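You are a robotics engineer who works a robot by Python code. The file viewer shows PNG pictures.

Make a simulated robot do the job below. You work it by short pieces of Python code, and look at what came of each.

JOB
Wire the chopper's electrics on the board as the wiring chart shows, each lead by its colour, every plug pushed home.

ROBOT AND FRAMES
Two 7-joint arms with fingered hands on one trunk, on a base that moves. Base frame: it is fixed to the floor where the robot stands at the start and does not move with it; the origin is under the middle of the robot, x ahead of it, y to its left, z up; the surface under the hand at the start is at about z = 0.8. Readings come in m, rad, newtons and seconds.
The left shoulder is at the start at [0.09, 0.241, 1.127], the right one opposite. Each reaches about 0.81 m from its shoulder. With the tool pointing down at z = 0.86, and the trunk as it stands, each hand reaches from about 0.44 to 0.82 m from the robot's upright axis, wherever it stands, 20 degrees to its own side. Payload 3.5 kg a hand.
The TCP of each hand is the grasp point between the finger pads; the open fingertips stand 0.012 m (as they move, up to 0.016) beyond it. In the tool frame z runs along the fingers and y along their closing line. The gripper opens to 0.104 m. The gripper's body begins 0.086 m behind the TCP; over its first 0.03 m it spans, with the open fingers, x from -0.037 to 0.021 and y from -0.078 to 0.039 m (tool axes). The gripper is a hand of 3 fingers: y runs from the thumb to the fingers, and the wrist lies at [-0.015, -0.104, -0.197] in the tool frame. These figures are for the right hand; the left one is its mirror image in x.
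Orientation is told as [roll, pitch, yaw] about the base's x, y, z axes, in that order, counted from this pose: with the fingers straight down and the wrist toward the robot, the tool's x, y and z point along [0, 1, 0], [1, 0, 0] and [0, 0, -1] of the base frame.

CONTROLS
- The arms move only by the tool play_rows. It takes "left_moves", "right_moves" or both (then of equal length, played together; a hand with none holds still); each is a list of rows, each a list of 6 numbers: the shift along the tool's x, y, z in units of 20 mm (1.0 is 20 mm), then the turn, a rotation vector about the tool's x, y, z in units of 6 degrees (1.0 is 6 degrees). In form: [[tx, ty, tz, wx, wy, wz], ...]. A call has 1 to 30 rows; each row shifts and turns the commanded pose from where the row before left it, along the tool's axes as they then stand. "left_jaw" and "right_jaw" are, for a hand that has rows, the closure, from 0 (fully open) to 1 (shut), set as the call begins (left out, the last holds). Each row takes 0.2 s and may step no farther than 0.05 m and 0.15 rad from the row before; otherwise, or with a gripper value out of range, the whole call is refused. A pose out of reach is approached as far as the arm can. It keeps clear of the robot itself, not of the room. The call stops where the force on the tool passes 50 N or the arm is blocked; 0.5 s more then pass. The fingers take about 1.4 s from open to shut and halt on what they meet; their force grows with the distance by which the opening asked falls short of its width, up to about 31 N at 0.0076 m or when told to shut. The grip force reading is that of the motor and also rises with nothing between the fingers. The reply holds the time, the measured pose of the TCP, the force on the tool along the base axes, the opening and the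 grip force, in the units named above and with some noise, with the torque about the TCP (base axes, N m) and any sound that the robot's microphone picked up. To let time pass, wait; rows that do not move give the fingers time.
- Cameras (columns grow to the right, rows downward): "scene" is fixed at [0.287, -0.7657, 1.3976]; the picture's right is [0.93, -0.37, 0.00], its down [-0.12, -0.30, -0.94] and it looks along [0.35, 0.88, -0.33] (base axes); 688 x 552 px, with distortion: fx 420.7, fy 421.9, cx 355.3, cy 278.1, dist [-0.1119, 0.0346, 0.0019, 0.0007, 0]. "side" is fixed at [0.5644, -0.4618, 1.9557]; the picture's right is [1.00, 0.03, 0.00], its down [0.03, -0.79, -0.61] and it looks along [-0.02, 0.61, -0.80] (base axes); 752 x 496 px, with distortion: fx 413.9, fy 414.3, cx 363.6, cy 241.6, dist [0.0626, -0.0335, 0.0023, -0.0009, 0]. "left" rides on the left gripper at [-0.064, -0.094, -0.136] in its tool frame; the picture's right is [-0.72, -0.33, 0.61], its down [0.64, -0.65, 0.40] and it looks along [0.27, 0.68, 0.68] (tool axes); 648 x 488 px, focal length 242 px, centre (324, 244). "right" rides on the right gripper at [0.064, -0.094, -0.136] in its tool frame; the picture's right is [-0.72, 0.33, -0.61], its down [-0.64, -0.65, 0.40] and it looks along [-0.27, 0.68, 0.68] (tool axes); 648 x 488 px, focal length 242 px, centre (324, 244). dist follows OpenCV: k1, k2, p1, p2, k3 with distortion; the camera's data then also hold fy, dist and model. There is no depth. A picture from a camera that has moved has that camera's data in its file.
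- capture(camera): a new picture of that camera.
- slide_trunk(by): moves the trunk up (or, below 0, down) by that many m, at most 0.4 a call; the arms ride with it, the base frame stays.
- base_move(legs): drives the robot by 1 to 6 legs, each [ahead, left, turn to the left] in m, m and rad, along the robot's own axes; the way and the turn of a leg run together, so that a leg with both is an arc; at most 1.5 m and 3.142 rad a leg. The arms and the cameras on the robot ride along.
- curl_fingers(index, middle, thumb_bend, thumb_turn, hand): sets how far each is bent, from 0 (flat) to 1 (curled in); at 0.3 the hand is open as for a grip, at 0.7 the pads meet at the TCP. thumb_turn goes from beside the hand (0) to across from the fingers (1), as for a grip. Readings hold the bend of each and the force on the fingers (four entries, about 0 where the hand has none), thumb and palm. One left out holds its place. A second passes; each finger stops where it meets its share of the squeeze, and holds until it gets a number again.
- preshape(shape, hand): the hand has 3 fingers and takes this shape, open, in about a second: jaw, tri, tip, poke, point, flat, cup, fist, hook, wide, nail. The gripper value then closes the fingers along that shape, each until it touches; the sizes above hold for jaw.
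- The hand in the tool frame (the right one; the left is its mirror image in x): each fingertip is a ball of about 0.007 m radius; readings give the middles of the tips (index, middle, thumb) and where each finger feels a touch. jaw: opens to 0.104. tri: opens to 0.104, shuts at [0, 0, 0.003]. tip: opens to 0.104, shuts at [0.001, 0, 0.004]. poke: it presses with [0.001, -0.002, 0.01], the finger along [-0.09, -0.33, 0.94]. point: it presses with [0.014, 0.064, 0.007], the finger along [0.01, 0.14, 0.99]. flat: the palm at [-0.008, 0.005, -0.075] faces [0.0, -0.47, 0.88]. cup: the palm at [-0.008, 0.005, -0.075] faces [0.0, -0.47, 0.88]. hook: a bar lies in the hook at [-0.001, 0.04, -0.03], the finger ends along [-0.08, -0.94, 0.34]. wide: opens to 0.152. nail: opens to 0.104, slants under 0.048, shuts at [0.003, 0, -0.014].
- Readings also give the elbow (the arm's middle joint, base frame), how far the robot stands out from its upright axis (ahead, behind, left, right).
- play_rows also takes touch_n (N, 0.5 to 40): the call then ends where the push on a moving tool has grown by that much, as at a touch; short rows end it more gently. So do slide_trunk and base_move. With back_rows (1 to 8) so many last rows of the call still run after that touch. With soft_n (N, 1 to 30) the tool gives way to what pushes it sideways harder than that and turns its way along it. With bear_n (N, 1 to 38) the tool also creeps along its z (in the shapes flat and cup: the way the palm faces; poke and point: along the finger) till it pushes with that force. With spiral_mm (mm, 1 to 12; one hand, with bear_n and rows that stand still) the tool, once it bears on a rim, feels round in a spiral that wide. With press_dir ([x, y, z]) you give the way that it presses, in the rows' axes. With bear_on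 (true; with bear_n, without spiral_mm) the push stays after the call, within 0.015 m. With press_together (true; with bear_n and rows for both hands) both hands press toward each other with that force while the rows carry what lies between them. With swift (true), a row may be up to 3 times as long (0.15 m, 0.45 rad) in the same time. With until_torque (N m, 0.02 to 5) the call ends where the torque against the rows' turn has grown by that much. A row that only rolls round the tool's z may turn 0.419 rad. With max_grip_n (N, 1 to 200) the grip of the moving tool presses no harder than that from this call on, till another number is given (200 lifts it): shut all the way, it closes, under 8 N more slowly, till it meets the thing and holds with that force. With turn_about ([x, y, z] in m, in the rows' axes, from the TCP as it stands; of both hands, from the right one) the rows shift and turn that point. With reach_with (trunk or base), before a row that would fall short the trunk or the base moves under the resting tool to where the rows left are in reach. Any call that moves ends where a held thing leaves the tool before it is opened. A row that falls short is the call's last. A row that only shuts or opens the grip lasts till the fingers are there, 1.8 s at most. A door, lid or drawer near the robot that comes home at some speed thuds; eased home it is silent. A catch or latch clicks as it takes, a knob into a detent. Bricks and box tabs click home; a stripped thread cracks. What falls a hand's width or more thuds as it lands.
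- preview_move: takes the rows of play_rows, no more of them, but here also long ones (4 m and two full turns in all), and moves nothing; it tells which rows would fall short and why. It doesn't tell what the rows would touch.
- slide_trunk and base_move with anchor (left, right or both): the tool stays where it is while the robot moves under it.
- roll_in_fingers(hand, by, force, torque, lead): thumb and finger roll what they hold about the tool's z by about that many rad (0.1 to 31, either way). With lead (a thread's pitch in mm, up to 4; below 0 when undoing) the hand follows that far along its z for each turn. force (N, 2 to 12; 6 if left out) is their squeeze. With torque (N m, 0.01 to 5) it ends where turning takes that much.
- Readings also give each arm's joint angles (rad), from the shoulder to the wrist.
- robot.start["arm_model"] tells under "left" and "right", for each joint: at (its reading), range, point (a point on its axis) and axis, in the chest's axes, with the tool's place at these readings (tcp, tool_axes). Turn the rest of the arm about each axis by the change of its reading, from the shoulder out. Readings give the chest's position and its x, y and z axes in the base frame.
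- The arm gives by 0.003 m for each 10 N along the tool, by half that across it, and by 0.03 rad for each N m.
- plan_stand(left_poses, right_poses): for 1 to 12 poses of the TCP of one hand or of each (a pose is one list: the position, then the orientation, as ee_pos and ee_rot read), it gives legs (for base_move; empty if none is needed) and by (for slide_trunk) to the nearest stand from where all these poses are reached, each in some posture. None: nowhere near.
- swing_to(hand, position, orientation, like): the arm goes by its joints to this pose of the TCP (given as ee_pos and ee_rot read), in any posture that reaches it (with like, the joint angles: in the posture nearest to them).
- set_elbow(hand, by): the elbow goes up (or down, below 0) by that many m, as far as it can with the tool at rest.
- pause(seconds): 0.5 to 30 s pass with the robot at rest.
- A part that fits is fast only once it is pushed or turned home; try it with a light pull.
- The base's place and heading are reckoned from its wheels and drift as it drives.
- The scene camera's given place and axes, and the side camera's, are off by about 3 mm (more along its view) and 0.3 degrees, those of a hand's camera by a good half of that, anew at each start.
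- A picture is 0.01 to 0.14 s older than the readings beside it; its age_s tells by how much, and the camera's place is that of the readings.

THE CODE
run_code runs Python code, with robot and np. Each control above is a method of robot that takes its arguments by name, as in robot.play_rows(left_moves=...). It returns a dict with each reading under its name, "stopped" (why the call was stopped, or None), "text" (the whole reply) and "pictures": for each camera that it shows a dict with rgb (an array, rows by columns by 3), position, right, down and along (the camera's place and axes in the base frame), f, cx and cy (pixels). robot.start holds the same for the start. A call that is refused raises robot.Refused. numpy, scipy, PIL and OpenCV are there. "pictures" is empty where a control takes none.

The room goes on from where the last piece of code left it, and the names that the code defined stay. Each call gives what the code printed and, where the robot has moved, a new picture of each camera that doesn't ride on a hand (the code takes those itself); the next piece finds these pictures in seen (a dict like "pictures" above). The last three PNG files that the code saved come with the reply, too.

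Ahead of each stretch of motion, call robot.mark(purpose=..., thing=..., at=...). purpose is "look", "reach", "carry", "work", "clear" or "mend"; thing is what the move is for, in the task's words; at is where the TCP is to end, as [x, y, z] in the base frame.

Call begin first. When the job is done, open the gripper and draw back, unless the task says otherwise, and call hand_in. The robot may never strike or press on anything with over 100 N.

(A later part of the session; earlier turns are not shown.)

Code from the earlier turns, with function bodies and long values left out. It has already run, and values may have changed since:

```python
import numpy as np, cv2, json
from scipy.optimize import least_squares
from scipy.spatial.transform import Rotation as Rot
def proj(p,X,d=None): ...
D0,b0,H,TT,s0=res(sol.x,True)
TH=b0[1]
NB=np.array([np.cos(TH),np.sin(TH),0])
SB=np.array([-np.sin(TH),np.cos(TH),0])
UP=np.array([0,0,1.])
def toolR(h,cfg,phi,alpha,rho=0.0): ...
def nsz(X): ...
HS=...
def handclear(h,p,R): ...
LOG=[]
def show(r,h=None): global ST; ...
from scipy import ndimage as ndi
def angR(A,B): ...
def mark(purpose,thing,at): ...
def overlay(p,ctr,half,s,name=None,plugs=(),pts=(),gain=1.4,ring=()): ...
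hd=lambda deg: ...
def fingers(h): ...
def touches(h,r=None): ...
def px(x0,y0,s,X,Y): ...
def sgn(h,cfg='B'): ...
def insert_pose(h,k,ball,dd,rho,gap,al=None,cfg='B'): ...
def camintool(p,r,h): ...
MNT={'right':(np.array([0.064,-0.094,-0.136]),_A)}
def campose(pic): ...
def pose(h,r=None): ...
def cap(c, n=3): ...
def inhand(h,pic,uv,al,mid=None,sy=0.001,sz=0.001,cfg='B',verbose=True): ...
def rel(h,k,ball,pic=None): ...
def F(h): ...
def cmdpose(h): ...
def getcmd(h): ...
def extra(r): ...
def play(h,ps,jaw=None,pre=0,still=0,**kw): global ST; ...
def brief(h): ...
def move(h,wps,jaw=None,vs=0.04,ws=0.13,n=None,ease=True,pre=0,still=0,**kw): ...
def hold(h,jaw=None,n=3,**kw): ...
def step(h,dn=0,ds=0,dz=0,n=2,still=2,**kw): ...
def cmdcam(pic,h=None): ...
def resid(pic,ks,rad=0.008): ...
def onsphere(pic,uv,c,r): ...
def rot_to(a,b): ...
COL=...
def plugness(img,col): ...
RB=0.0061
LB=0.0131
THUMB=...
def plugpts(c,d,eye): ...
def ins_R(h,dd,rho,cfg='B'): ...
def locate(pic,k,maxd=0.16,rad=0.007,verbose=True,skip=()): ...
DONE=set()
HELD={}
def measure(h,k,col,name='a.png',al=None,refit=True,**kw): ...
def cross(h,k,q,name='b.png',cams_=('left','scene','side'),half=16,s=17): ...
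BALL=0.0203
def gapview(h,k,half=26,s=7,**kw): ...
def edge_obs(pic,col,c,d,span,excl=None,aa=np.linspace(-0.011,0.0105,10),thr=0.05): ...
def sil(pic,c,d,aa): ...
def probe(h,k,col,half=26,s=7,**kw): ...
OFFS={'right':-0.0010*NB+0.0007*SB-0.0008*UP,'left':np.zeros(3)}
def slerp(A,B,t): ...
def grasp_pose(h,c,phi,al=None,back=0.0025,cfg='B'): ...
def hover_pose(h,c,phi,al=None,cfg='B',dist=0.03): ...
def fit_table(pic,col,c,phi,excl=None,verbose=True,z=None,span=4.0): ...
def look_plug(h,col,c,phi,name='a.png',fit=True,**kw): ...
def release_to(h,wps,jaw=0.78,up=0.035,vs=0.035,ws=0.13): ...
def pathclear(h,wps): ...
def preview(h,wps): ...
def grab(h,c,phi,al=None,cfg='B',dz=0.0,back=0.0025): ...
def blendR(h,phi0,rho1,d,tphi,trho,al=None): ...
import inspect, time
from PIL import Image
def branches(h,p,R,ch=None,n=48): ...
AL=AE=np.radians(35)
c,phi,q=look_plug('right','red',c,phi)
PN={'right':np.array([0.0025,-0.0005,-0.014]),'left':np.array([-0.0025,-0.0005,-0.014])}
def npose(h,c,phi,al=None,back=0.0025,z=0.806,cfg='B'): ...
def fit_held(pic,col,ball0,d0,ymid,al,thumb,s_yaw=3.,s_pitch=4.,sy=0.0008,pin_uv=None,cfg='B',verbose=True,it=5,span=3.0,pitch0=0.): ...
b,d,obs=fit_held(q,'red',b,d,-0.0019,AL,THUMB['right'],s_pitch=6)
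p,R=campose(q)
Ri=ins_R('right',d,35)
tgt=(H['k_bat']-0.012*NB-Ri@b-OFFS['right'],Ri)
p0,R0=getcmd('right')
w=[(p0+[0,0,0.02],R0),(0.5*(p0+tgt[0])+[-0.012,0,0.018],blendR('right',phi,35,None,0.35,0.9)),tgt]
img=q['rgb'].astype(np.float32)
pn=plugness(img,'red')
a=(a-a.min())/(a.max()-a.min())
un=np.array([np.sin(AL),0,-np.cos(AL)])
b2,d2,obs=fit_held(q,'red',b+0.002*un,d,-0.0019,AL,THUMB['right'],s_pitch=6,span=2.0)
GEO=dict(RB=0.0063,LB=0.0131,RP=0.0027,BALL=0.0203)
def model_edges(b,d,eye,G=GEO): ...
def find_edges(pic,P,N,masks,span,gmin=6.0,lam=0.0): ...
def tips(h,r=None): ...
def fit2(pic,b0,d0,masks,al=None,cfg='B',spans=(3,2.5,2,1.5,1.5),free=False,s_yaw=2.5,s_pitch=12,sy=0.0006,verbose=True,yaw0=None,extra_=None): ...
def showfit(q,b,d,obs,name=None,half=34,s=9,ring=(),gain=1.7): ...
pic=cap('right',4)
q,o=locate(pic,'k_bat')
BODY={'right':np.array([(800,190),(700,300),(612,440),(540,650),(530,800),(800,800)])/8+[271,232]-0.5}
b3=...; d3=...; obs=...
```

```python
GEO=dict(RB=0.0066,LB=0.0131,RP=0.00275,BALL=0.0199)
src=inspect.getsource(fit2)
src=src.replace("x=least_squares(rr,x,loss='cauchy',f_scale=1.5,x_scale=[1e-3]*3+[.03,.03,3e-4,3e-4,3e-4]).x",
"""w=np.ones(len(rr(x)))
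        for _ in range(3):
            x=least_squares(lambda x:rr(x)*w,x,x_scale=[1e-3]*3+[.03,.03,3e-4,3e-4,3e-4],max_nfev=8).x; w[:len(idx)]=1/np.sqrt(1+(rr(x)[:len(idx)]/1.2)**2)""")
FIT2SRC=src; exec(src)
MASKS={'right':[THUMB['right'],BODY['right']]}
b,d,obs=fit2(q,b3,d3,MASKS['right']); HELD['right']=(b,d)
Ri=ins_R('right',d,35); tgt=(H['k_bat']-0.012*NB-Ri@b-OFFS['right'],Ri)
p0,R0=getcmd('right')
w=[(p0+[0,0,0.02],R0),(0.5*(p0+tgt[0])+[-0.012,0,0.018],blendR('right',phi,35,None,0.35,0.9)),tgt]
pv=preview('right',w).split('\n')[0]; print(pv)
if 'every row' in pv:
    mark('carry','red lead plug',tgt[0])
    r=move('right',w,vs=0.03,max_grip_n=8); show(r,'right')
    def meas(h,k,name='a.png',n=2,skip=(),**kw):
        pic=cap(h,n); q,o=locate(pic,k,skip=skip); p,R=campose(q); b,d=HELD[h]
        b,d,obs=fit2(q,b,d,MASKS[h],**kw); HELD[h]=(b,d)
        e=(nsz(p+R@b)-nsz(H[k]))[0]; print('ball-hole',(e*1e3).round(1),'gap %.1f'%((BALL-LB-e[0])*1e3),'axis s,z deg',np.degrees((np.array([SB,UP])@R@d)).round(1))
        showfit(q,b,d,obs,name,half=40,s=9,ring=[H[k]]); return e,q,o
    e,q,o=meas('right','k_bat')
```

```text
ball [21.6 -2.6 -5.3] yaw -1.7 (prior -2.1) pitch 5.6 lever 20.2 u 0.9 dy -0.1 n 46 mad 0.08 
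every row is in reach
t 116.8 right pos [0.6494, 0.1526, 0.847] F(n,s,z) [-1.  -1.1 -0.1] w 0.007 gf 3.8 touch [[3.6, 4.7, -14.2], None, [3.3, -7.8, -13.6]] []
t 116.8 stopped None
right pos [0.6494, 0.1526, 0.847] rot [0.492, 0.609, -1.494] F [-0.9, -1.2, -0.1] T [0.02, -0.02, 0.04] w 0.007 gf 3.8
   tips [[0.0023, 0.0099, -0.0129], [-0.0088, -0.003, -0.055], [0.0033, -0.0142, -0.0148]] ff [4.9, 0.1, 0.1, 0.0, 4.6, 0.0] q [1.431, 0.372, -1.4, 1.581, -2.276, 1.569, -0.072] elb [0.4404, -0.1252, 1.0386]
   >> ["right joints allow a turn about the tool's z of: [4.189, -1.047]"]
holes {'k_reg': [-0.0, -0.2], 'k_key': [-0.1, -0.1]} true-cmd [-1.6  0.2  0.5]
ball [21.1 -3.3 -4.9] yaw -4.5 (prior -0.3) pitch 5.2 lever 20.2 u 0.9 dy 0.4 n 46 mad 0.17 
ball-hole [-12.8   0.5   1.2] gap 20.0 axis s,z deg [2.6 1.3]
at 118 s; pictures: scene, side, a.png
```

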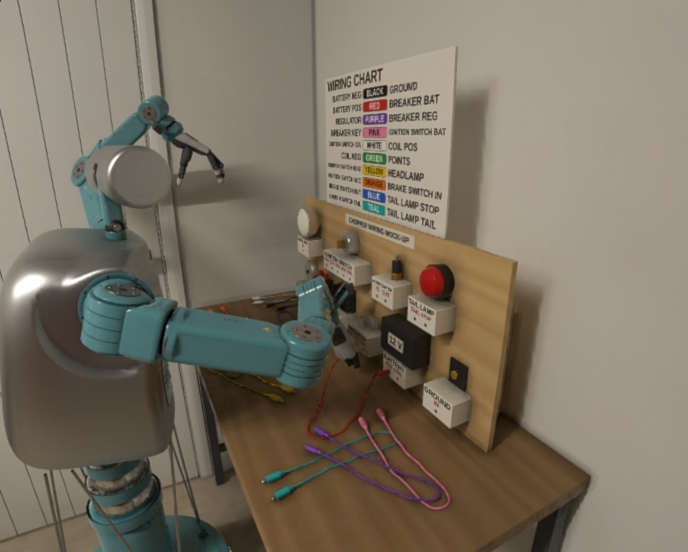

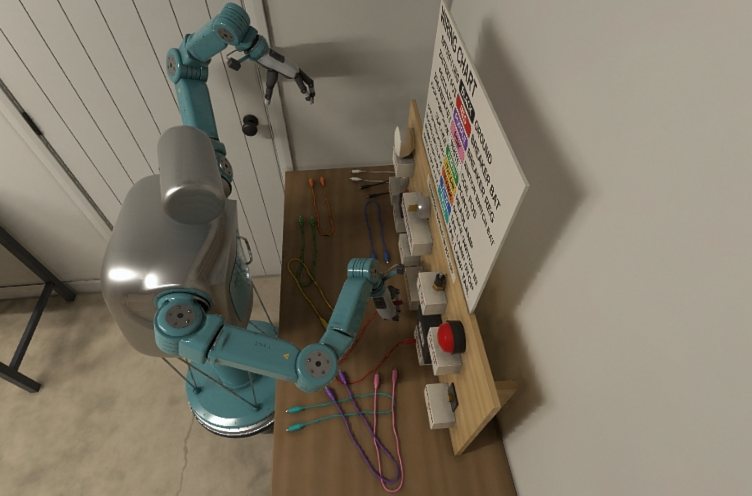

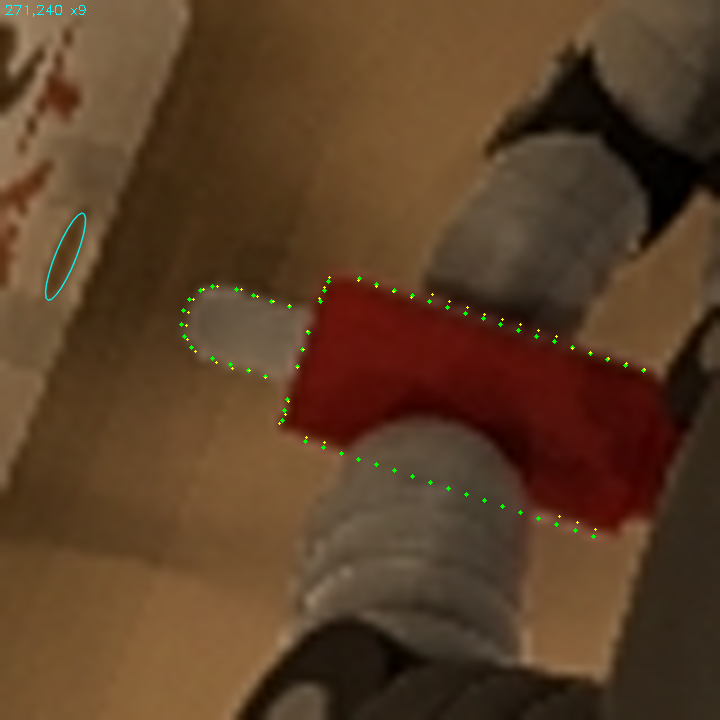

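```python
def aim(h,k,e,q,n_target,frac=1.0):
    """commanded pose that puts the ball at n_target on the socket's axis, turned by frac of the axis error"""
    p,R=getcmd(h); b,d=HELD[h]; Rt=campose(q)[1]
    rv=Rot.from_matrix(rot_to(Rt@d,NB)).as_rotvec()*frac; R2=Rot.from_rotvec(rv).as_matrix()@R
    ball=p+R@b+(n_target-e[0])*NB-e[1]*SB-e[2]*UP
    return ball-R2@b,R2
t1=aim('right','k_bat',e,q,-0.003,0.7)
mark('work','red lead plug',t1[0]+0.012*NB)
r=move('right',[t1],n=3,ease=False,max_grip_n=15); show(r,'right')
e,q,o=meas('right','k_bat',skip=['k_bat'])
```

```text
t 119.3 right pos [0.66, 0.1552, 0.8453] F(n,s,z) [ 1.  -0.4  0.7] w 0.0069 gf 6.4 touch [[2.8, 5.4, -14.1], None, [1.2, -7.8, -14.5]] []
t 119.3 stopped None
right pos [0.66, 0.1552, 0.8453] rot [0.477, 0.609, -1.531] F [1.0, -0.3, 0.7] T [0.01, -0.02, 0.02] w 0.0069 gf 6.4
   tips [[0.0031, 0.0094, -0.014], [-0.0092, -0.0031, -0.0573], [0.0026, -0.0142, -0.015]] ff [7.1, 0.0, 0.0, 0.0, 6.7, 0.0] q [1.44, 0.337, -1.395, 1.506, -2.264, 1.566, -0.086] elb [0.4419, -0.1146, 1.0397]
   >> ["right joints allow a turn about the tool's z of: [4.189, -1.047]"]
holes {'k_reg': [-0.1, -0.3], 'k_key': [-0.0, -0.1]} true-cmd [-0.6  1.3  0.1]
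ball [20.3 -4.4 -4.8] yaw -6.8 (prior -1.2) pitch 3.3 lever 19.7 u 0.8 dy 0.3 n 46 mad 0.23 
ball-hole [-2.6  2.2 -0. ] gap 9.8 axis s,z deg [3.8 0.2]
at 120 s; pictures: scene, side, a.png
```

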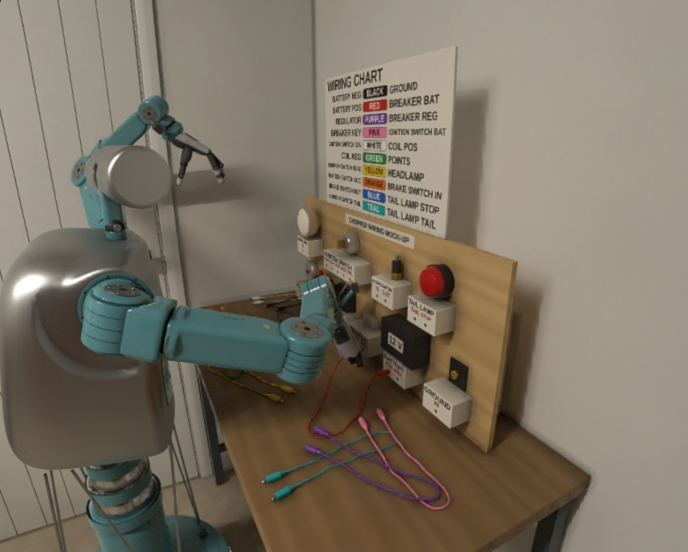

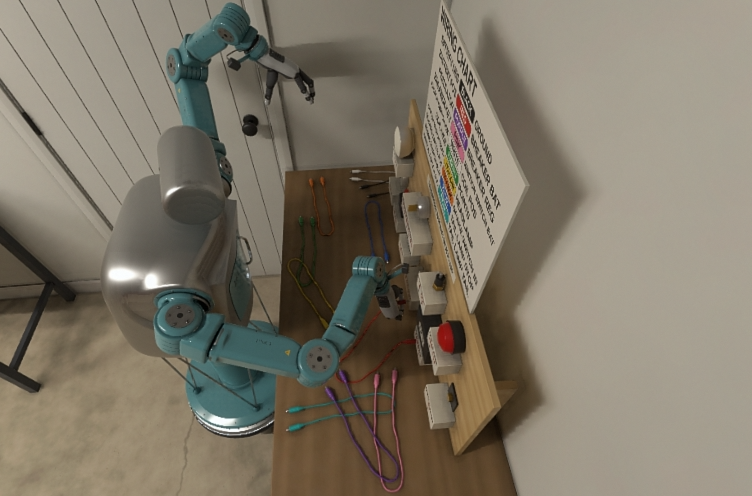

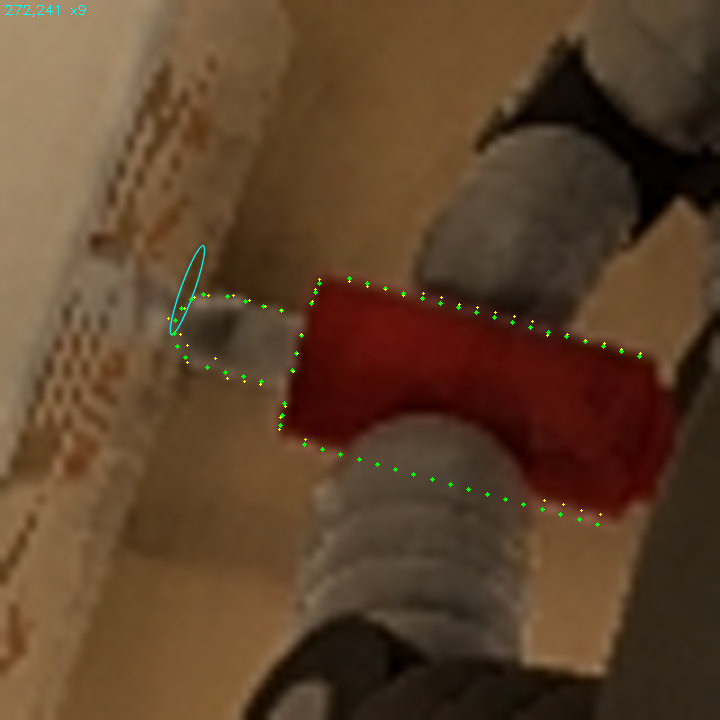

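```python
t1=aim('right','k_bat',e,q,-0.0026,0.9); t2=(t1[0]+0.005*NB,t1[1])
r=play('right',[getcmd('right'),t1,(0.5*(t1[0]+t2[0]),t1[1]),t2],max_grip_n=18); brief('right'); show(r,'right')
e,q,o=meas('right','k_bat',skip=['k_bat'],s_yaw=4)
```

```text
t 123.2 right pos [0.6638, 0.1546, 0.8454] F(n,s,z) [-3.5  0.1  0.5] w 0.0065 gf 15.0 touch [[2.4, 5.6, -13.8], None, [3.9, -8.1, -13.9]] []
t 123.2 stopped None
right pos [0.6638, 0.1546, 0.8454] rot [0.47, 0.608, -1.598] F [-3.5, -0.3, 0.5] T [-0.01, -0.06, -0.03] w 0.0065 gf 15.0
   tips [[0.0034, 0.0084, -0.0143], [-0.0094, -0.0019, -0.0592], [0.0018, -0.0134, -0.0163]] ff [10.2, 0.0, 0.0, 0.1, 10.2, 0.0] q [1.44, 0.312, -1.389, 1.47, -2.265, 1.585, -0.038] elb [0.4435, -0.1063, 1.0412]
   >> ["right joints allow a turn about the tool's z of: [4.189, -1.222]"]
holes {'k_reg': [0.1, -0.6], 'k_key': [-0.1, 0.2]} true-cmd [-2.2  1.5 -1.1]
ball [21.1 -5.5 -7.4] yaw -9.6 (prior -3.2) pitch 7.1 lever 19.6 u 1.8 dy 0.3 n 44 mad 0.24 
ball-hole [ 0.2 -0.5  1.6] gap 7.0 axis s,z deg [0.2 4.7]
at 123 s; pictures: scene, side, a.png
```

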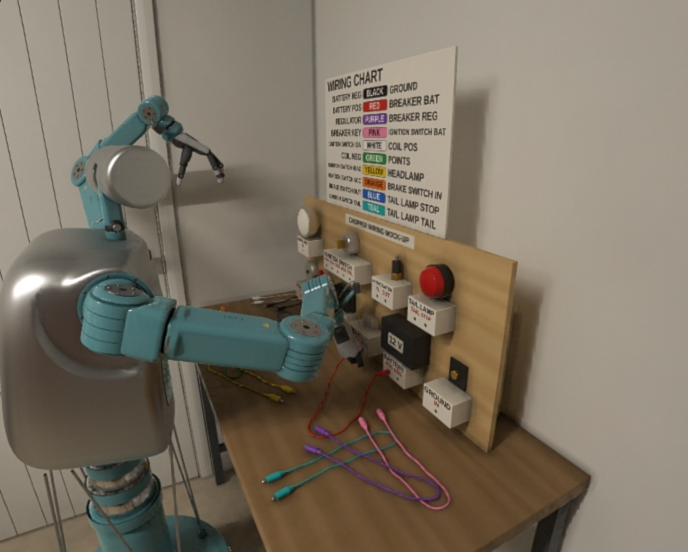

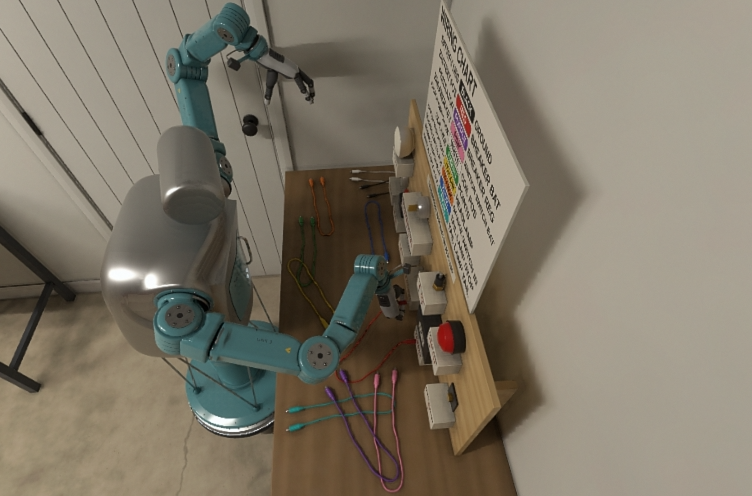

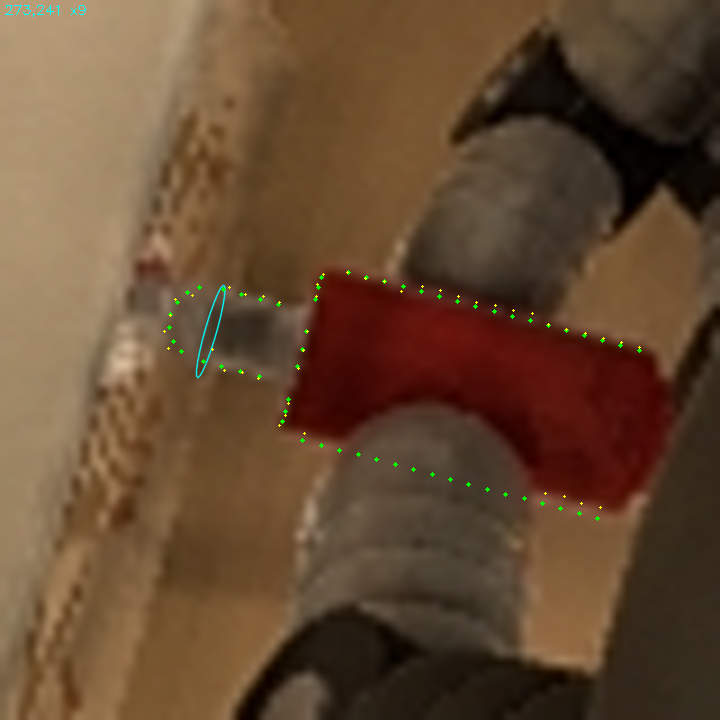

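```python
r=step('right',dn=0.0105,dz=0.0006,n=3,still=0,max_grip_n=22); show(r,'right')
e,q,o=meas('right','k_bat',skip=['k_bat'],s_yaw=4)
```

```text
t 124.2 right pos [0.6676, 0.1549, 0.8454] F(n,s,z) [-15.7  -0.9  -0.5] w 0.0065 gf 22.1 touch [[2.2, 5.6, -14.5], None, [2.2, -7.5, -14.9]] []
t 124.2 stopped None
right pos [0.6676, 0.1549, 0.8454] rot [0.466, 0.609, -1.6] F [-15.5, -2.7, -0.5] T [0.04, -0.17, -0.07] w 0.0065 gf 22.1
   tips [[0.0034, 0.0084, -0.0143], [-0.0094, -0.0019, -0.0592], [0.0008, -0.0111, -0.0166]] ff [19.4, 0.1, 0.0, 0.0, 19.9, 0.0] q [1.445, 0.302, -1.388, 1.436, -2.26, 1.574, -0.058] elb [0.445, -0.1046, 1.0401]
   >> ["right joints allow a turn about the tool's z of: [4.189, -1.222]"]
no holes seen
ball [18.  -4.1 -6.2] yaw -10.6 (prior -5.1) pitch 5.4 lever 17.8 u -0.1 dy 0.4 n 44 mad 0.34 
ball-hole [ 2.7 -1.1 -0.6] gap 4.5 axis s,z deg [2.  3.6]
at 124 s; pictures: scene, side, a.png
```

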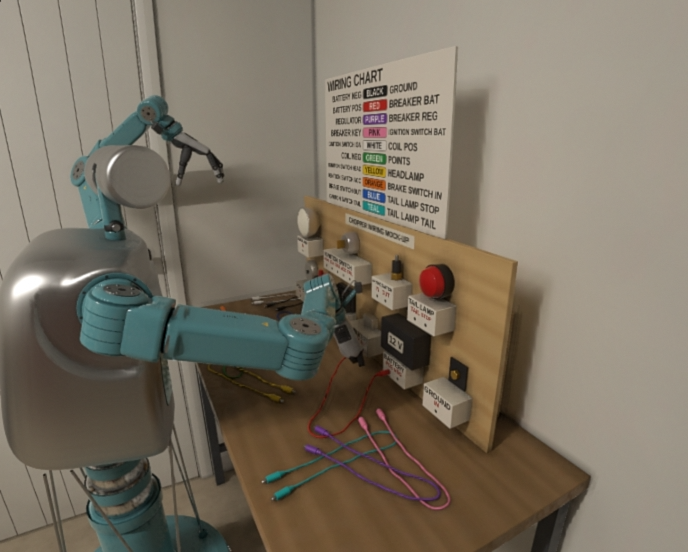

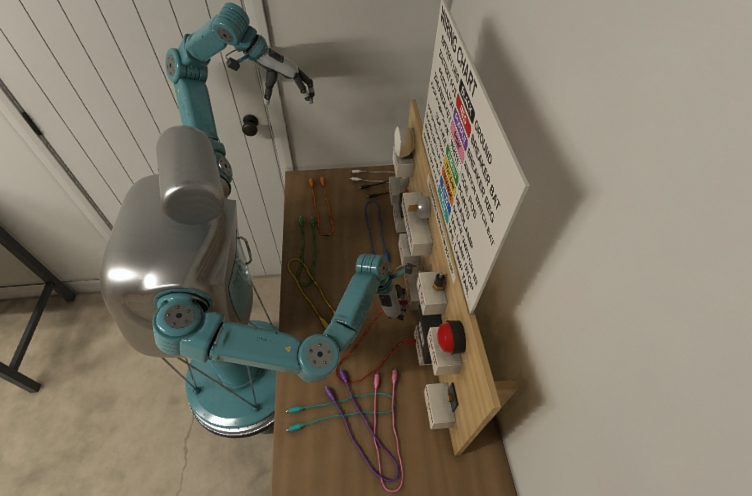

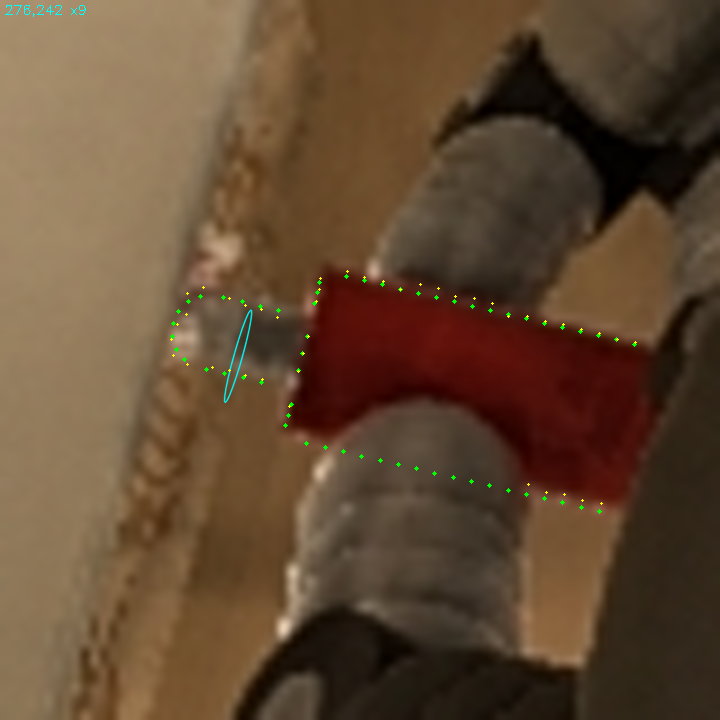

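```python
cross('right','k_bat',q,cams_=('left','scene'),half=16,s=20)
p,R=campose(q); b,d=HELD['right']; print('pinch rel hole',((nsz(p+R@np.array([0.0021,-0.0013,-0.0155]))-nsz(H['k_bat']))[0]*1e3).round(1))
print(r['text'][-900:])
for i in range(28,48):
    rr_=LOG[i]; ST_=ST; f=np.array(rr_['right_ft_force']); print(i,rr_['time'],((nsz(np.array(rr_['right_ee_pos']))-nsz(H['bat_pos']))[0]*1e3).round(1),np.array([f@NB,f@SB,f[2]]).round(1),rr_['right_finger_force'],extra(rr_))
```

```text
pinch rel hole [-16.   -1.5  -1.3]
 0.1549, 0.8454]
right_ee_rot: [0.466, 0.609, -1.6]
right_ft_force: [-15.5, -2.7, -0.5]
right_wrist_torque: [0.04, -0.17, -0.07]
right_gripper_width: 0.0065
right_finger_force: 22.1
right_shape: nail
right_bend: [0.75, 1.0, 0.5, 1.0]
right_finger forces: [19.4, 0.1, 0.0, 0.0, 19.9, 0.0]
right_fingertips: [[0.0034, 0.0084, -0.0143], [-0.0094, -0.0019, -0.0592], [0.0008, -0.0111, -0.0166]]
right_touch: [[0.0022, 0.0056, -0.0145], -, [0.0022, -0.0075, -0.0149]]
right_joint angles: [1.445, 0.302, -1.388, 1.436, -2.26, 1.574, -0.058]
right_elbow: [0.445, -0.1046, 1.0401]
right joints allow a turn about the tool's z of: [4.189, -1.222]
trunk travel left (down, up): [-0.227, 0.527]
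robot x, y, heading: [0.0398, 0.1561, 0.119]
stands out: [0.633, 0.24, 0.56, 0.371]
chest position: [0.1091, 0.1617, 1.1328]
chest axes: [[0.9749, 0.1126, -0.1919], [-0.1147, 0.9934, 0.0001], [0.1906, 0.022, 0.9814]]
28 70.2 [-30.4  -2.   -0.9] [-0.8  0.8 -0.2] 0.0 []
29 71.1 [-38.3  -2.7   1.7] [ 0.6 -0.4  0.2] 0.2 []
30 72.5 [-33.9  -3.4  -0.2] [0.3 0.4 0.3] 7.4 []
31 73.4 [-32.3  -3.8   1.1] [-6.3  0.1 -0.2] 9.8 []
32 74.3 [-29.1  -3.6   1.4] [-9.1 -0.1 -0.7] 10.0 []
33 75.2 [-24.1  -2.3   1.5] [-9.2  1.7 -1.2] 9.7 []
34 76.5 [-24.4   1.5  -1.2] [-6.4  2.1  0. ] 14.1 []
35 78.8 [-22.   -1.3  -5.2] [-12.7  -1.2  -3. ] 31.1 []
36 79.7 [-19.7  -2.4  -6.5] [-16.4  -0.8  -0.7] 31.1 []
37 80.6 [-18.3  -3.5  -5. ] [-25.6  -2.5  -1.8] 31.0 []
38 81.8 [-30.8  -2.2  -0.5] [-0.1  0.1  0.1] 0.1 []
39 83.8 [-22.2 -11.6   5.8] [-0.3  0.  -0.4] 0.1 []
40 85.1 [-19.9 -11.8   4.2] [ 0.3 -0.6 -0.3] 9.7 []
41 87.2 [-22.1  -4.5   0.7] [-1.9 -0.9  0.2] 9.8 []
42 88.1 [-20.4  -2.5   1.6] [-3.2 -0.8 -0.2] 14.8 []
43 89.0 [-18.6  -3.1   1.7] [-7.6 -0.6  0.4] 15.1 []
44 89.9 [-17.2  -3.7   0.8] [-8.3 -0.3 -0.8] 15.3 []
45 90.8 [-13.8  -3.5   2. ] [-7.8 -0.3 -0.4] 15.3 ['heard: snap']
46 91.9 [-15.7  -2.5   3.8] [ 3.5  1.1 -0.3] 9.6 []
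47 96.3 [-173.8   36.5  -18.7] [-0.3 -1.2  0. ] 0.1 []
at 124 s; pictures: b.png
```

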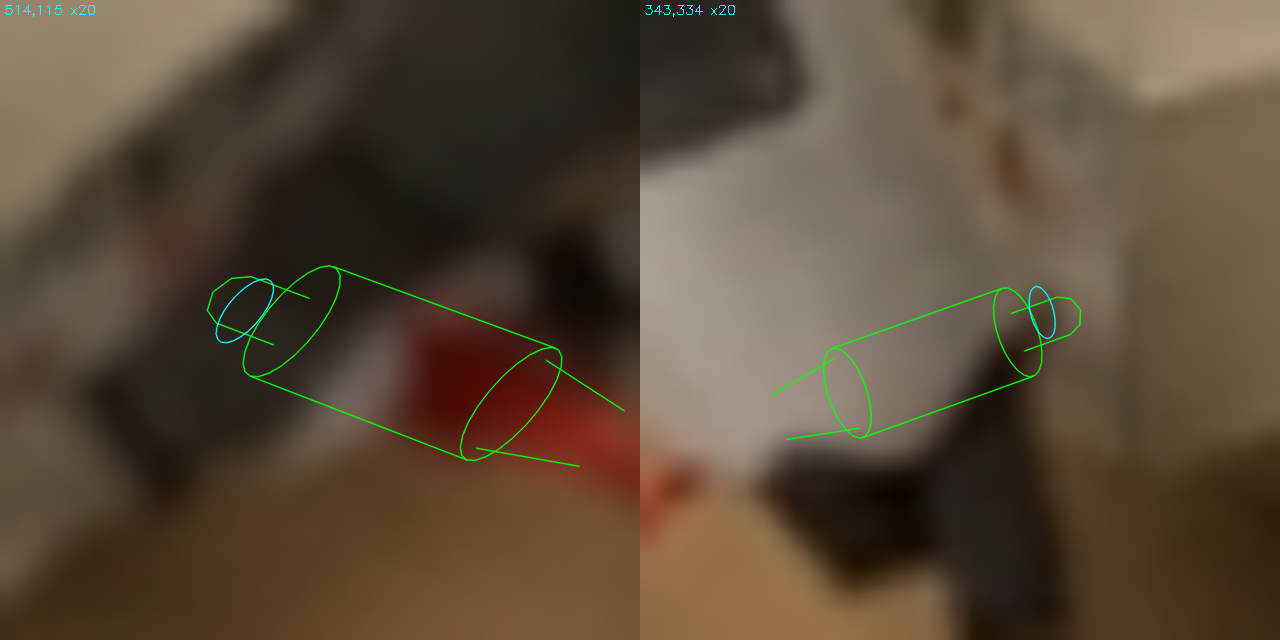

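```python
r=step('right',dn=0.001,ds=0.0006,dz=0.002,n=2,still=0,max_grip_n=22); show(r,'right')
e,q,o=meas('right','k_bat',skip=['k_bat'],s_yaw=4)
```

```text
t 125.0 right pos [0.6707, 0.1556, 0.8471] F(n,s,z) [-8.8 -0.7 -1.3] w 0.0064 gf 22.4 touch [[2.6, 4.9, -15.0], None, [2.3, -6.3, -15.5]] ['heard: snap']
t 125.0 stopped None
right pos [0.6707, 0.1556, 0.8471] rot [0.469, 0.61, -1.601] F [-8.7, -1.7, -1.3] T [-0.01, -0.07, -0.05] w 0.0064 gf 22.4
   tips [[0.0034, 0.0084, -0.0143], [-0.0094, -0.0019, -0.0592], [0.001, -0.0114, -0.0163]] ff [20.3, 0.1, 0.0, 0.0, 20.5, 0.0] q [1.449, 0.298, -1.388, 1.426, -2.26, 1.573, -0.059] elb [0.4447, -0.1063, 1.0406]
   >> ["right joints allow a turn about the tool's z of: [4.189, -1.222]", 'heard: snap']
no holes seen
ball [15.6 -2.9 -3.4] yaw -6.1 (prior -4.5) pitch -7.3 lever 17.1 u 0.1 dy 0.4 n 43 mad 0.64 
ball-hole [ 5.1  1.3 -3.1] gap 2.1 axis s,z deg [ 5.6 -8.9]
at 125 s; pictures: scene, side, a.png
```

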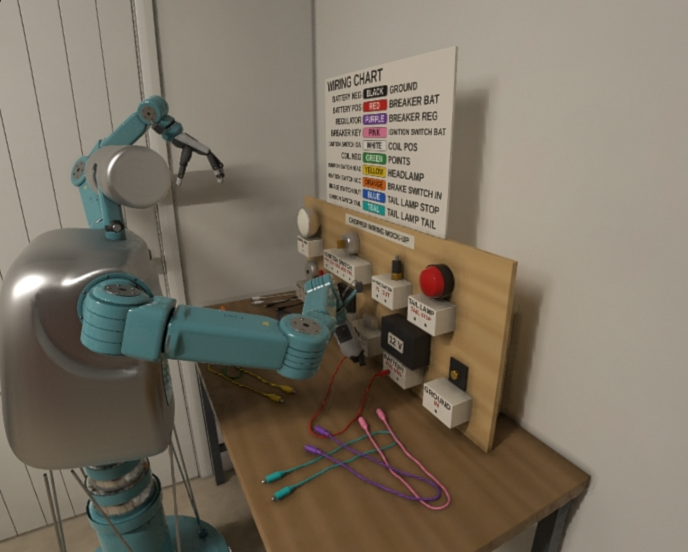

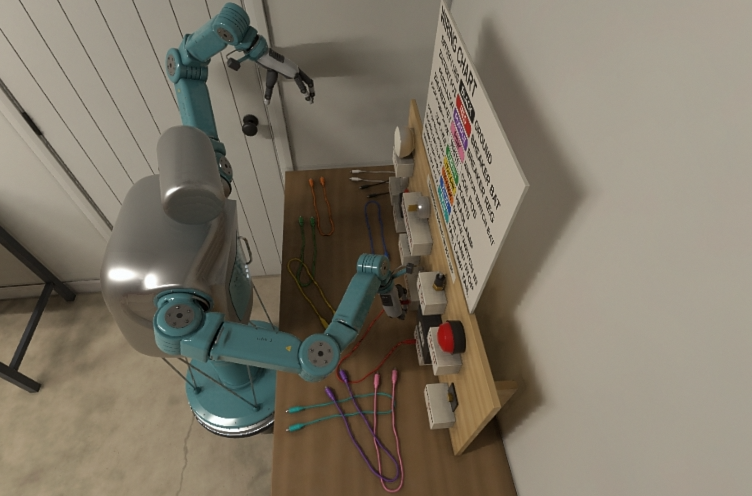

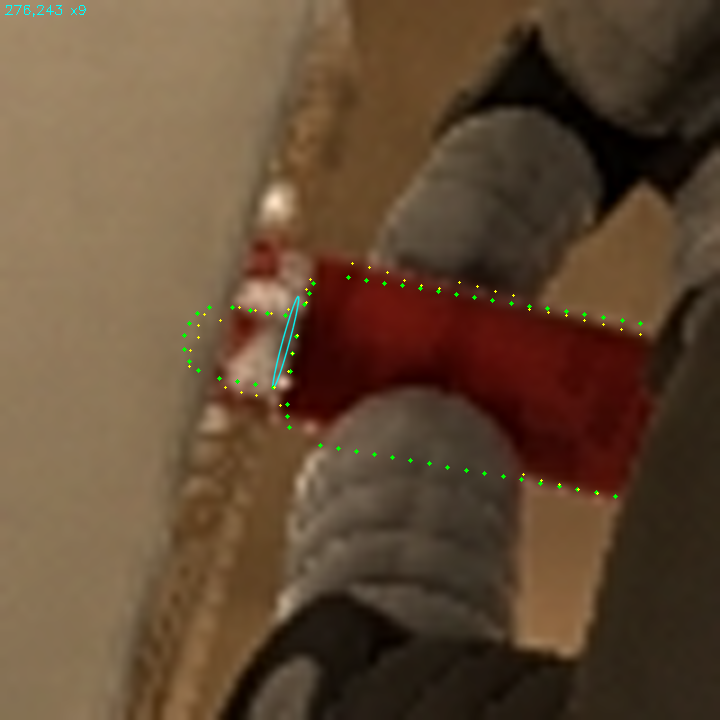

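```python
CAL=[]
def pinch(h,r=None):
    T_=tips(h,r); return (T_[0]+T_[2])/2
def calrec(h,k):
    p,R=getcmd(h); pm,Rm=pose(h)[:2]; P0=pinch(h); rec=dict(h=h,k=k,cmd=((nsz(p+R@P0)-nsz(H[k]))[0]*1e3).round(1),meas=((nsz(pm+Rm@P0)-nsz(H[k]))[0]*1e3).round(1),F=F(h)); CAL.append(rec); print(rec)
calrec('right','k_bat')
r=step('right',dn=-0.0085,n=2,still=0,max_grip_n=12); calrec('right','k_bat'); DONE.add('k_bat')
pic=cap('right',3); crop_=np.clip(pic['rgb'][150:400,250:500]*2.2,0,255).astype('uint8'); Image.fromarray(crop_).resize((1000,1000),Image.BICUBIC).save('a.png')
print(HS.round(3).tolist())
```

```text
{'h': 'right', 'k': 'k_bat', 'cmd': array([-6.6, -0.8,  1.7]), 'meas': array([-12.6,   0. ,  -0.2]), 'F': array([-8.8, -0.7, -1.3])}
t 125.8 right pos [0.669, 0.1557, 0.8472] F(n,s,z) [ 3.4 -0.9 -1. ] w 0.0058 gf 12.3 touch [[3.3, 4.7, -13.6], None, [3.5, -7.9, -14.9]] []
{'h': 'right', 'k': 'k_bat', 'cmd': array([-13.6,  -0.1,   1.7]), 'meas': array([-14.1,   1.2,   0.9]), 'F': array([ 3.4, -0.9, -1. ])}
[[0.064, -0.094, -0.136, 0.026], [0.045, -0.095, -0.155, 0.025], [-0.015, -0.104, -0.197, 0.05], [-0.015, -0.075, -0.16, 0.042], [-0.01, -0.045, -0.115, 0.032], [-0.008, -0.015, -0.1, 0.03], [-0.005, 0.01, -0.09, 0.026], [-0.003, 0.025, -0.065, 0.021], [0.0, -0.04, -0.065, 0.022], [0.0, -0.027, -0.035, 0.012], [0.003, 0.028, -0.035, 0.014]]
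at 126 s; pictures: scene, side, a.png
```

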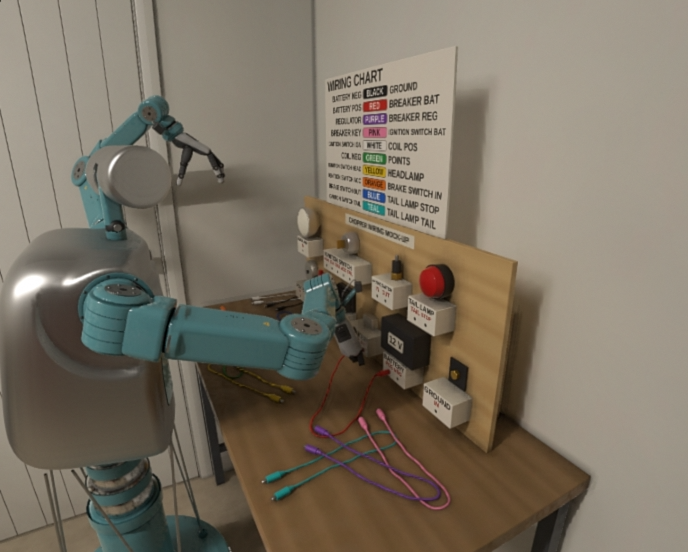

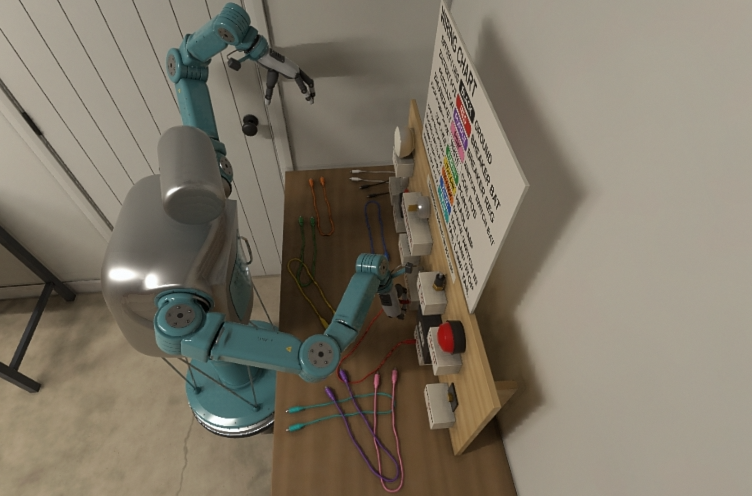

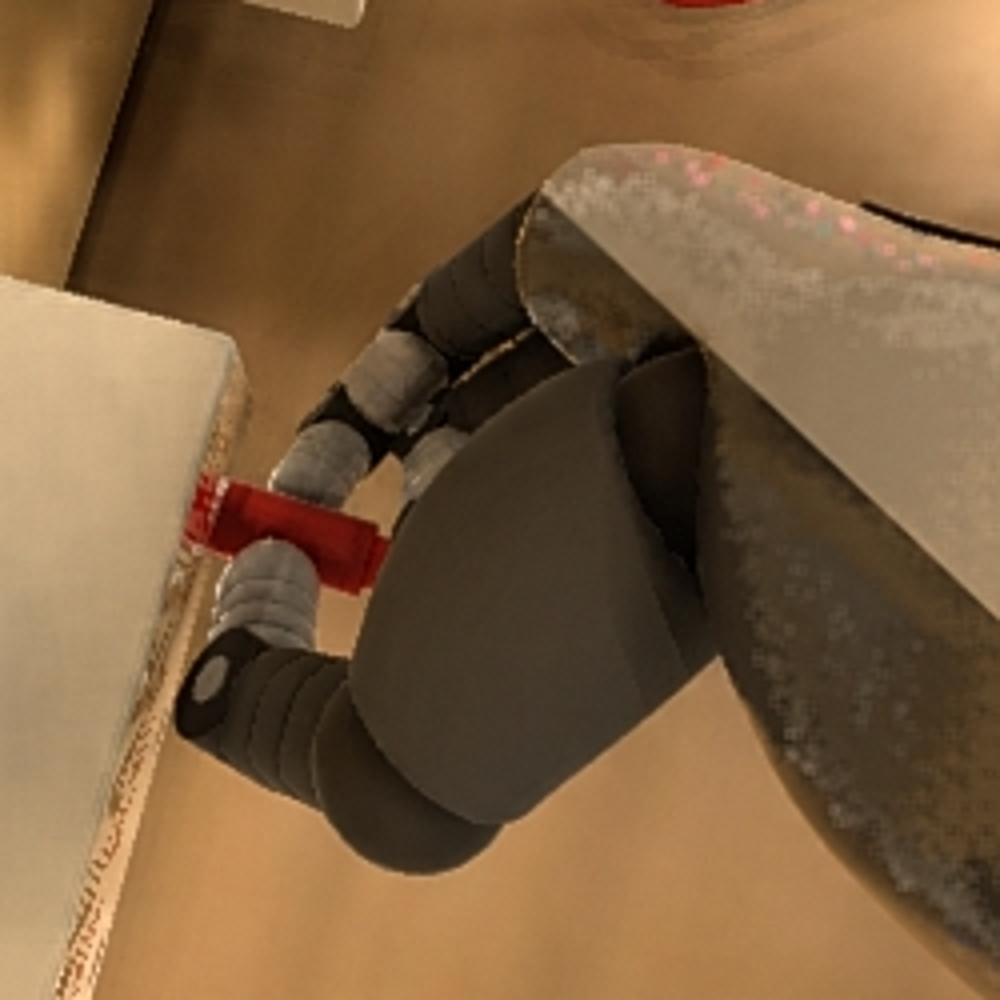

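```python
t,A=MNT['right']; print(t,A)
def tray(uv): v=A[0]*(uv[0]-324+0.5)/242+A[1]*(uv[1]-244+0.5)/242+A[2]; return v/np.linalg.norm(v)
for nm,uv,xs in [('thumbtip',(317,296),(0.002,)),('thumbIPcap',(301.75,320),(0.006,0.009,0.012)),('thumbMCP',(351,342.5),(-0.003,0.0,0.004)),('indextip',(329,269),(0.0034,)),('DIP',(336,255),(0.003,0.006)),('PIP',(355,232.5),(0.003,0.006,0.009))]:
    v=tray(uv); print(nm,[((t+v*(x-t[0])/v[0])*1e3).round(1).tolist() for x in xs])
def toolpx(X): v=(np.array(X)-t)@A.T; return (v[:2]/v[2]*242+[323.5,243.5]).round(1),round(v[2],4)
print(toolpx(tips('right')[0]),toolpx(tips('right')[2]),tips('right'))
```

```text
[ 0.064 -0.094 -0.136] [[-0.7199261   0.32629399 -0.61256726]
 [-0.64016873 -0.65314551  0.40445635]
 [-0.26812388  0.68332508  0.67909971]]
thumbtip [[2.0, -8.8, -10.7]]
thumbIPcap [[6.0, -30.0, -12.8], [9.0, -33.3, -19.2], [12.0, -36.7, -25.5]]
thumbMCP [[-3.0, -44.4, -51.1], [0.0, -46.6, -54.9], [4.0, -49.6, -60.0]]
indextip [[3.4, 13.1, -14.1]]
DIP [[3.0, 27.6, -14.9], [6.0, 21.6, -20.8]]
PIP [[3.0, 44.5, -29.5], [6.0, 37.7, -34.7], [9.0, 30.9, -40.0]]
(array([326. , 273.6]), np.float64(0.1703)) (array([317.7, 299.4]), np.float64(0.1532)) [[ 0.0035  0.0091 -0.0129]
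 [-0.0094 -0.0019 -0.0592]
 [ 0.0029 -0.0136 -0.0154]]
at 126 s; pictures: none, as the robot has not moved
```

```python
HS_TIP=HS.copy()
HS=np.vstack([HS_TIP[:9],[[0.001,-0.033,-0.019,0.0085],[0,-0.040,-0.037,0.009],[0.0025,-0.023,-0.017,0.0075],[0.004,0.026,-0.017,0.0075],[0.005,0.040,-0.033,0.008],[0.005,0.036,-0.05,0.009],[0.0045,0.033,-0.025,0.0075],[-0.012,0.028,-0.034,0.008]]])
B0={'right':np.array([0.0212,-0.002,-0.0035]),'left':np.array([-0.0212,-0.002,-0.0035])}
def inspose(h,k,rho,n=0.007,al=None,cfg='B'):
    al=AL if al is None else al; s=sgn(h,cfg); d=np.array([s*np.cos(al),0,np.sin(al)]); b=np.array([PN[h][0],-0.002,-0.0144])+0.022*d
    R=toolR(h,cfg,TH,al,np.radians(rho)*(1 if h=='right' else -1)); return H[k]+n*NB-R@b,R
for k in('k_key','k_reg'):
  for rho in(-25,0,25):
    p,R=inspose('right',k,rho); print(k,rho,'clear %.0f'%(handclear('right',p,R)*1e3),branches('right',p,R))
for k in('reg','i_bat','i_acc','i_tail'):
  for rho in(30,60):
    p,R=inspose('right',k,rho); print(k,rho,'clear %.0f'%(handclear('right',p,R)*1e3),branches('right',p,R))
```

```text
k_key -25 clear 8 {(0, -1): (np.float64(0.02), [1.3, -0.38, -1.46, 0.6, -0.02, -1.95, 2.53], [0.38, 0.09, 1.01]), (-1, 1): (np.float64(0.02), [1.42, -0.39, -1.79, 0.6, -2.74, 1.93, -0.48], [0.39, 0.09, 1.03]), (1, 1): (np.float64(0.01), [1.22, -0.4, -1.24, 0.6, 2.85, 1.94, -0.69], [0.37, 0.09, 1.0])}
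k_key 0 clear 8 {(-1, 1): (np.float64(0.27), [1.69, -0.13, -1.95, 1.09, -2.16, 1.72, -0.06], [0.44, 0.02, 1.1]), (0, -1): (np.float64(0.1), [1.43, -0.09, -1.53, 1.09, 0.48, -1.91, 2.87], [0.43, 0.01, 1.03]), (1, 1): (np.float64(0.08), [1.01, -0.27, -0.79, 1.09, 2.66, 1.91, -0.78], [0.37, 0.05, 0.95])}
k_key 25 clear 8 {(1, -1): (np.float64(0.14), [2.05, -0.06, -2.36, 1.39, 1.46, -1.06, -2.87], [0.44, -0.0, 1.19]), (-1, 1): (np.float64(0.54), [1.7, 0.14, -1.82, 1.39, -2.13, 1.46, 0.13], [0.46, -0.05, 1.1]), (0, -1): (np.float64(0.18), [1.15, 0.05, -1.03, 1.39, 0.27, -1.82, 2.79], [0.41, -0.04, 0.97]), (1, 1): (np.float64(0.05), [0.87, -0.23, -0.53, 1.39, 2.8, 1.81, -0.8], [0.35, 0.03, 0.92])}
k_reg -25 clear 8 {}
k_reg 0 clear 8 {(-1, 1): (np.float64(0.16), [1.52, -0.24, -1.68, 0.9, -2.47, 1.82, -0.21], [0.42, 0.05, 1.06]), (0, -1): (np.float64(0.13), [1.46, -0.23, -1.58, 0.9, 0.54, -1.85, 2.88], [0.42, 0.05, 1.04]), (1, 1): (np.float64(0.03), [1.09, -0.37, -0.85, 0.9, 2.73, 1.88, -0.69], [0.37, 0.08, 0.97])}
k_reg 25 clear 8 {(1, -1): (np.float64(0.1), [2.05, -0.19, -2.39, 1.27, 1.57, -1.04, -2.9], [0.43, 0.03, 1.19]), (-1, 1): (np.float64(0.44), [1.59, 0.04, -1.66, 1.27, -2.26, 1.56, 0.05], [0.45, -0.02, 1.07]), (0, -1): (np.float64(0.19), [1.16, -0.07, -1.01, 1.27, 0.2, -1.81, 2.78], [0.4, -0.0, 0.97]), (1, 1): (np.float64(0.01), [0.94, -0.27, -0.62, 1.27, 2.85, 1.8, -0.69], [0.35, 0.04, 0.93])}
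reg 30 clear 8 {(-1, 1): (np.float64(0.07), [1.5, -0.33, -1.51, 0.8, -2.38, 1.49, -0.05], [0.41, 0.08, 1.06]), (0, -1): (np.float64(0.04), [1.35, -0.36, -1.19, 0.8, 0.41, -1.58, 2.96], [0.39, 0.08, 1.03])}
reg 60 clear 9 {(1, -1): (np.float64(0.29), [1.9, -0.11, -2.19, 1.24, 1.38, -0.66, -2.64], [0.44, 0.01, 1.15]), (-1, 1): (np.float64(0.42), [1.56, 0.01, -1.66, 1.24, -2.16, 1.02, 0.3], [0.45, -0.02, 1.06]), (0, -1): (np.float64(0.33), [1.84, -0.07, -2.09, 1.24, 1.29, -0.74, -2.67], [0.45, 0.01, 1.14])}
i_bat 30 clear 8 {(0, 1): (np.float64(0.07), [2.34, -0.3, -2.23, 1.05, -1.18, 1.22, -0.05], [0.39, 0.06, 1.27]), (-1, 1): (np.float64(0.24), [1.92, -0.17, -1.51, 1.05, -1.98, 1.69, -0.06], [0.43, 0.04, 1.17]), (0, -1): (np.float64(0.08), [1.67, -0.23, -1.1, 1.05, 0.67, -1.9, 2.92], [0.43, 0.05, 1.11])}
i_bat 60 clear 8 {(0, 1): (np.float64(0.33), [2.38, -0.01, -2.24, 1.41, -1.19, 0.69, 0.19], [0.41, -0.02, 1.29]), (1, -1): (np.float64(0.12), [2.09, 0.13, -1.81, 1.41, 1.51, -1.03, -2.88], [0.44, -0.05, 1.22]), (-1, 1): (np.float64(0.55), [1.93, 0.15, -1.58, 1.41, -1.81, 1.2, 0.23], [0.46, -0.06, 1.18]), (0, -1): (np.float64(0.15), [1.25, -0.25, -0.54, 1.41, 0.33, -1.84, 2.82], [0.41, 0.04, 1.01])}
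i_acc 30 clear 8 {(0, 1): (np.float64(0.22), [2.36, -0.17, -2.21, 1.22, -1.26, 1.2, -0.01], [0.4, 0.03, 1.28]), (-1, 1): (np.float64(0.35), [1.96, -0.03, -1.59, 1.22, -1.9, 1.65, -0.01], [0.45, -0.0, 1.19]), (0, -1): (np.float64(0.04), [1.62, -0.12, -1.06, 1.22, 0.65, -1.96, 2.9], [0.44, 0.02, 1.1])}
i_acc 60 clear 8 {(0, 1): (np.float64(0.35), [2.38, 0.11, -2.22, 1.51, -1.27, 0.7, 0.2], [0.41, -0.06, 1.29]), (1, -1): (np.float64(0.11), [2.15, 0.23, -1.88, 1.51, 1.55, -0.97, -2.89], [0.44, -0.08, 1.23]), (-1, 1): (np.float64(0.66), [1.88, 0.26, -1.52, 1.51, -1.85, 1.25, 0.21], [0.46, -0.09, 1.17]), (0, -1): (np.float64(0.13), [1.24, -0.14, -0.55, 1.51, 0.42, -1.88, 2.83], [0.42, 0.01, 1.0])}
i_tail 30 clear 8 {(0, 1): (np.float64(0.27), [2.44, -0.09, -2.29, 1.35, -1.22, 1.11, -0.0], [0.39, 0.0, 1.3]), (-1, 1): (np.float64(0.48), [2.09, 0.08, -1.76, 1.35, -1.74, 1.52, 0.03], [0.44, -0.04, 1.22]), (0, -1): (np.float64(0.04), [1.63, 0.01, -1.1, 1.35, 0.75, -1.97, 2.93], [0.45, -0.02, 1.1])}
i_tail 60 clear 9 {(0, 1): (np.float64(0.26), [2.44, 0.18, -2.31, 1.59, -1.23, 0.62, 0.15], [0.41, -0.08, 1.3]), (1, -1): (np.float64(0.08), [2.2, 0.32, -1.96, 1.59, 1.59, -0.91, -2.92], [0.43, -0.11, 1.24]), (-1, 1): (np.float64(0.77), [1.92, 0.37, -1.58, 1.59, -1.8, 1.2, 0.19], [0.45, -0.13, 1.17]), (0, -1): (np.float64(0.12), [1.23, -0.02, -0.55, 1.59, 0.52, -1.89, 2.83], [0.42, -0.02, 1.0])}
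at 126 s; pictures: none, as the robot has not moved
```

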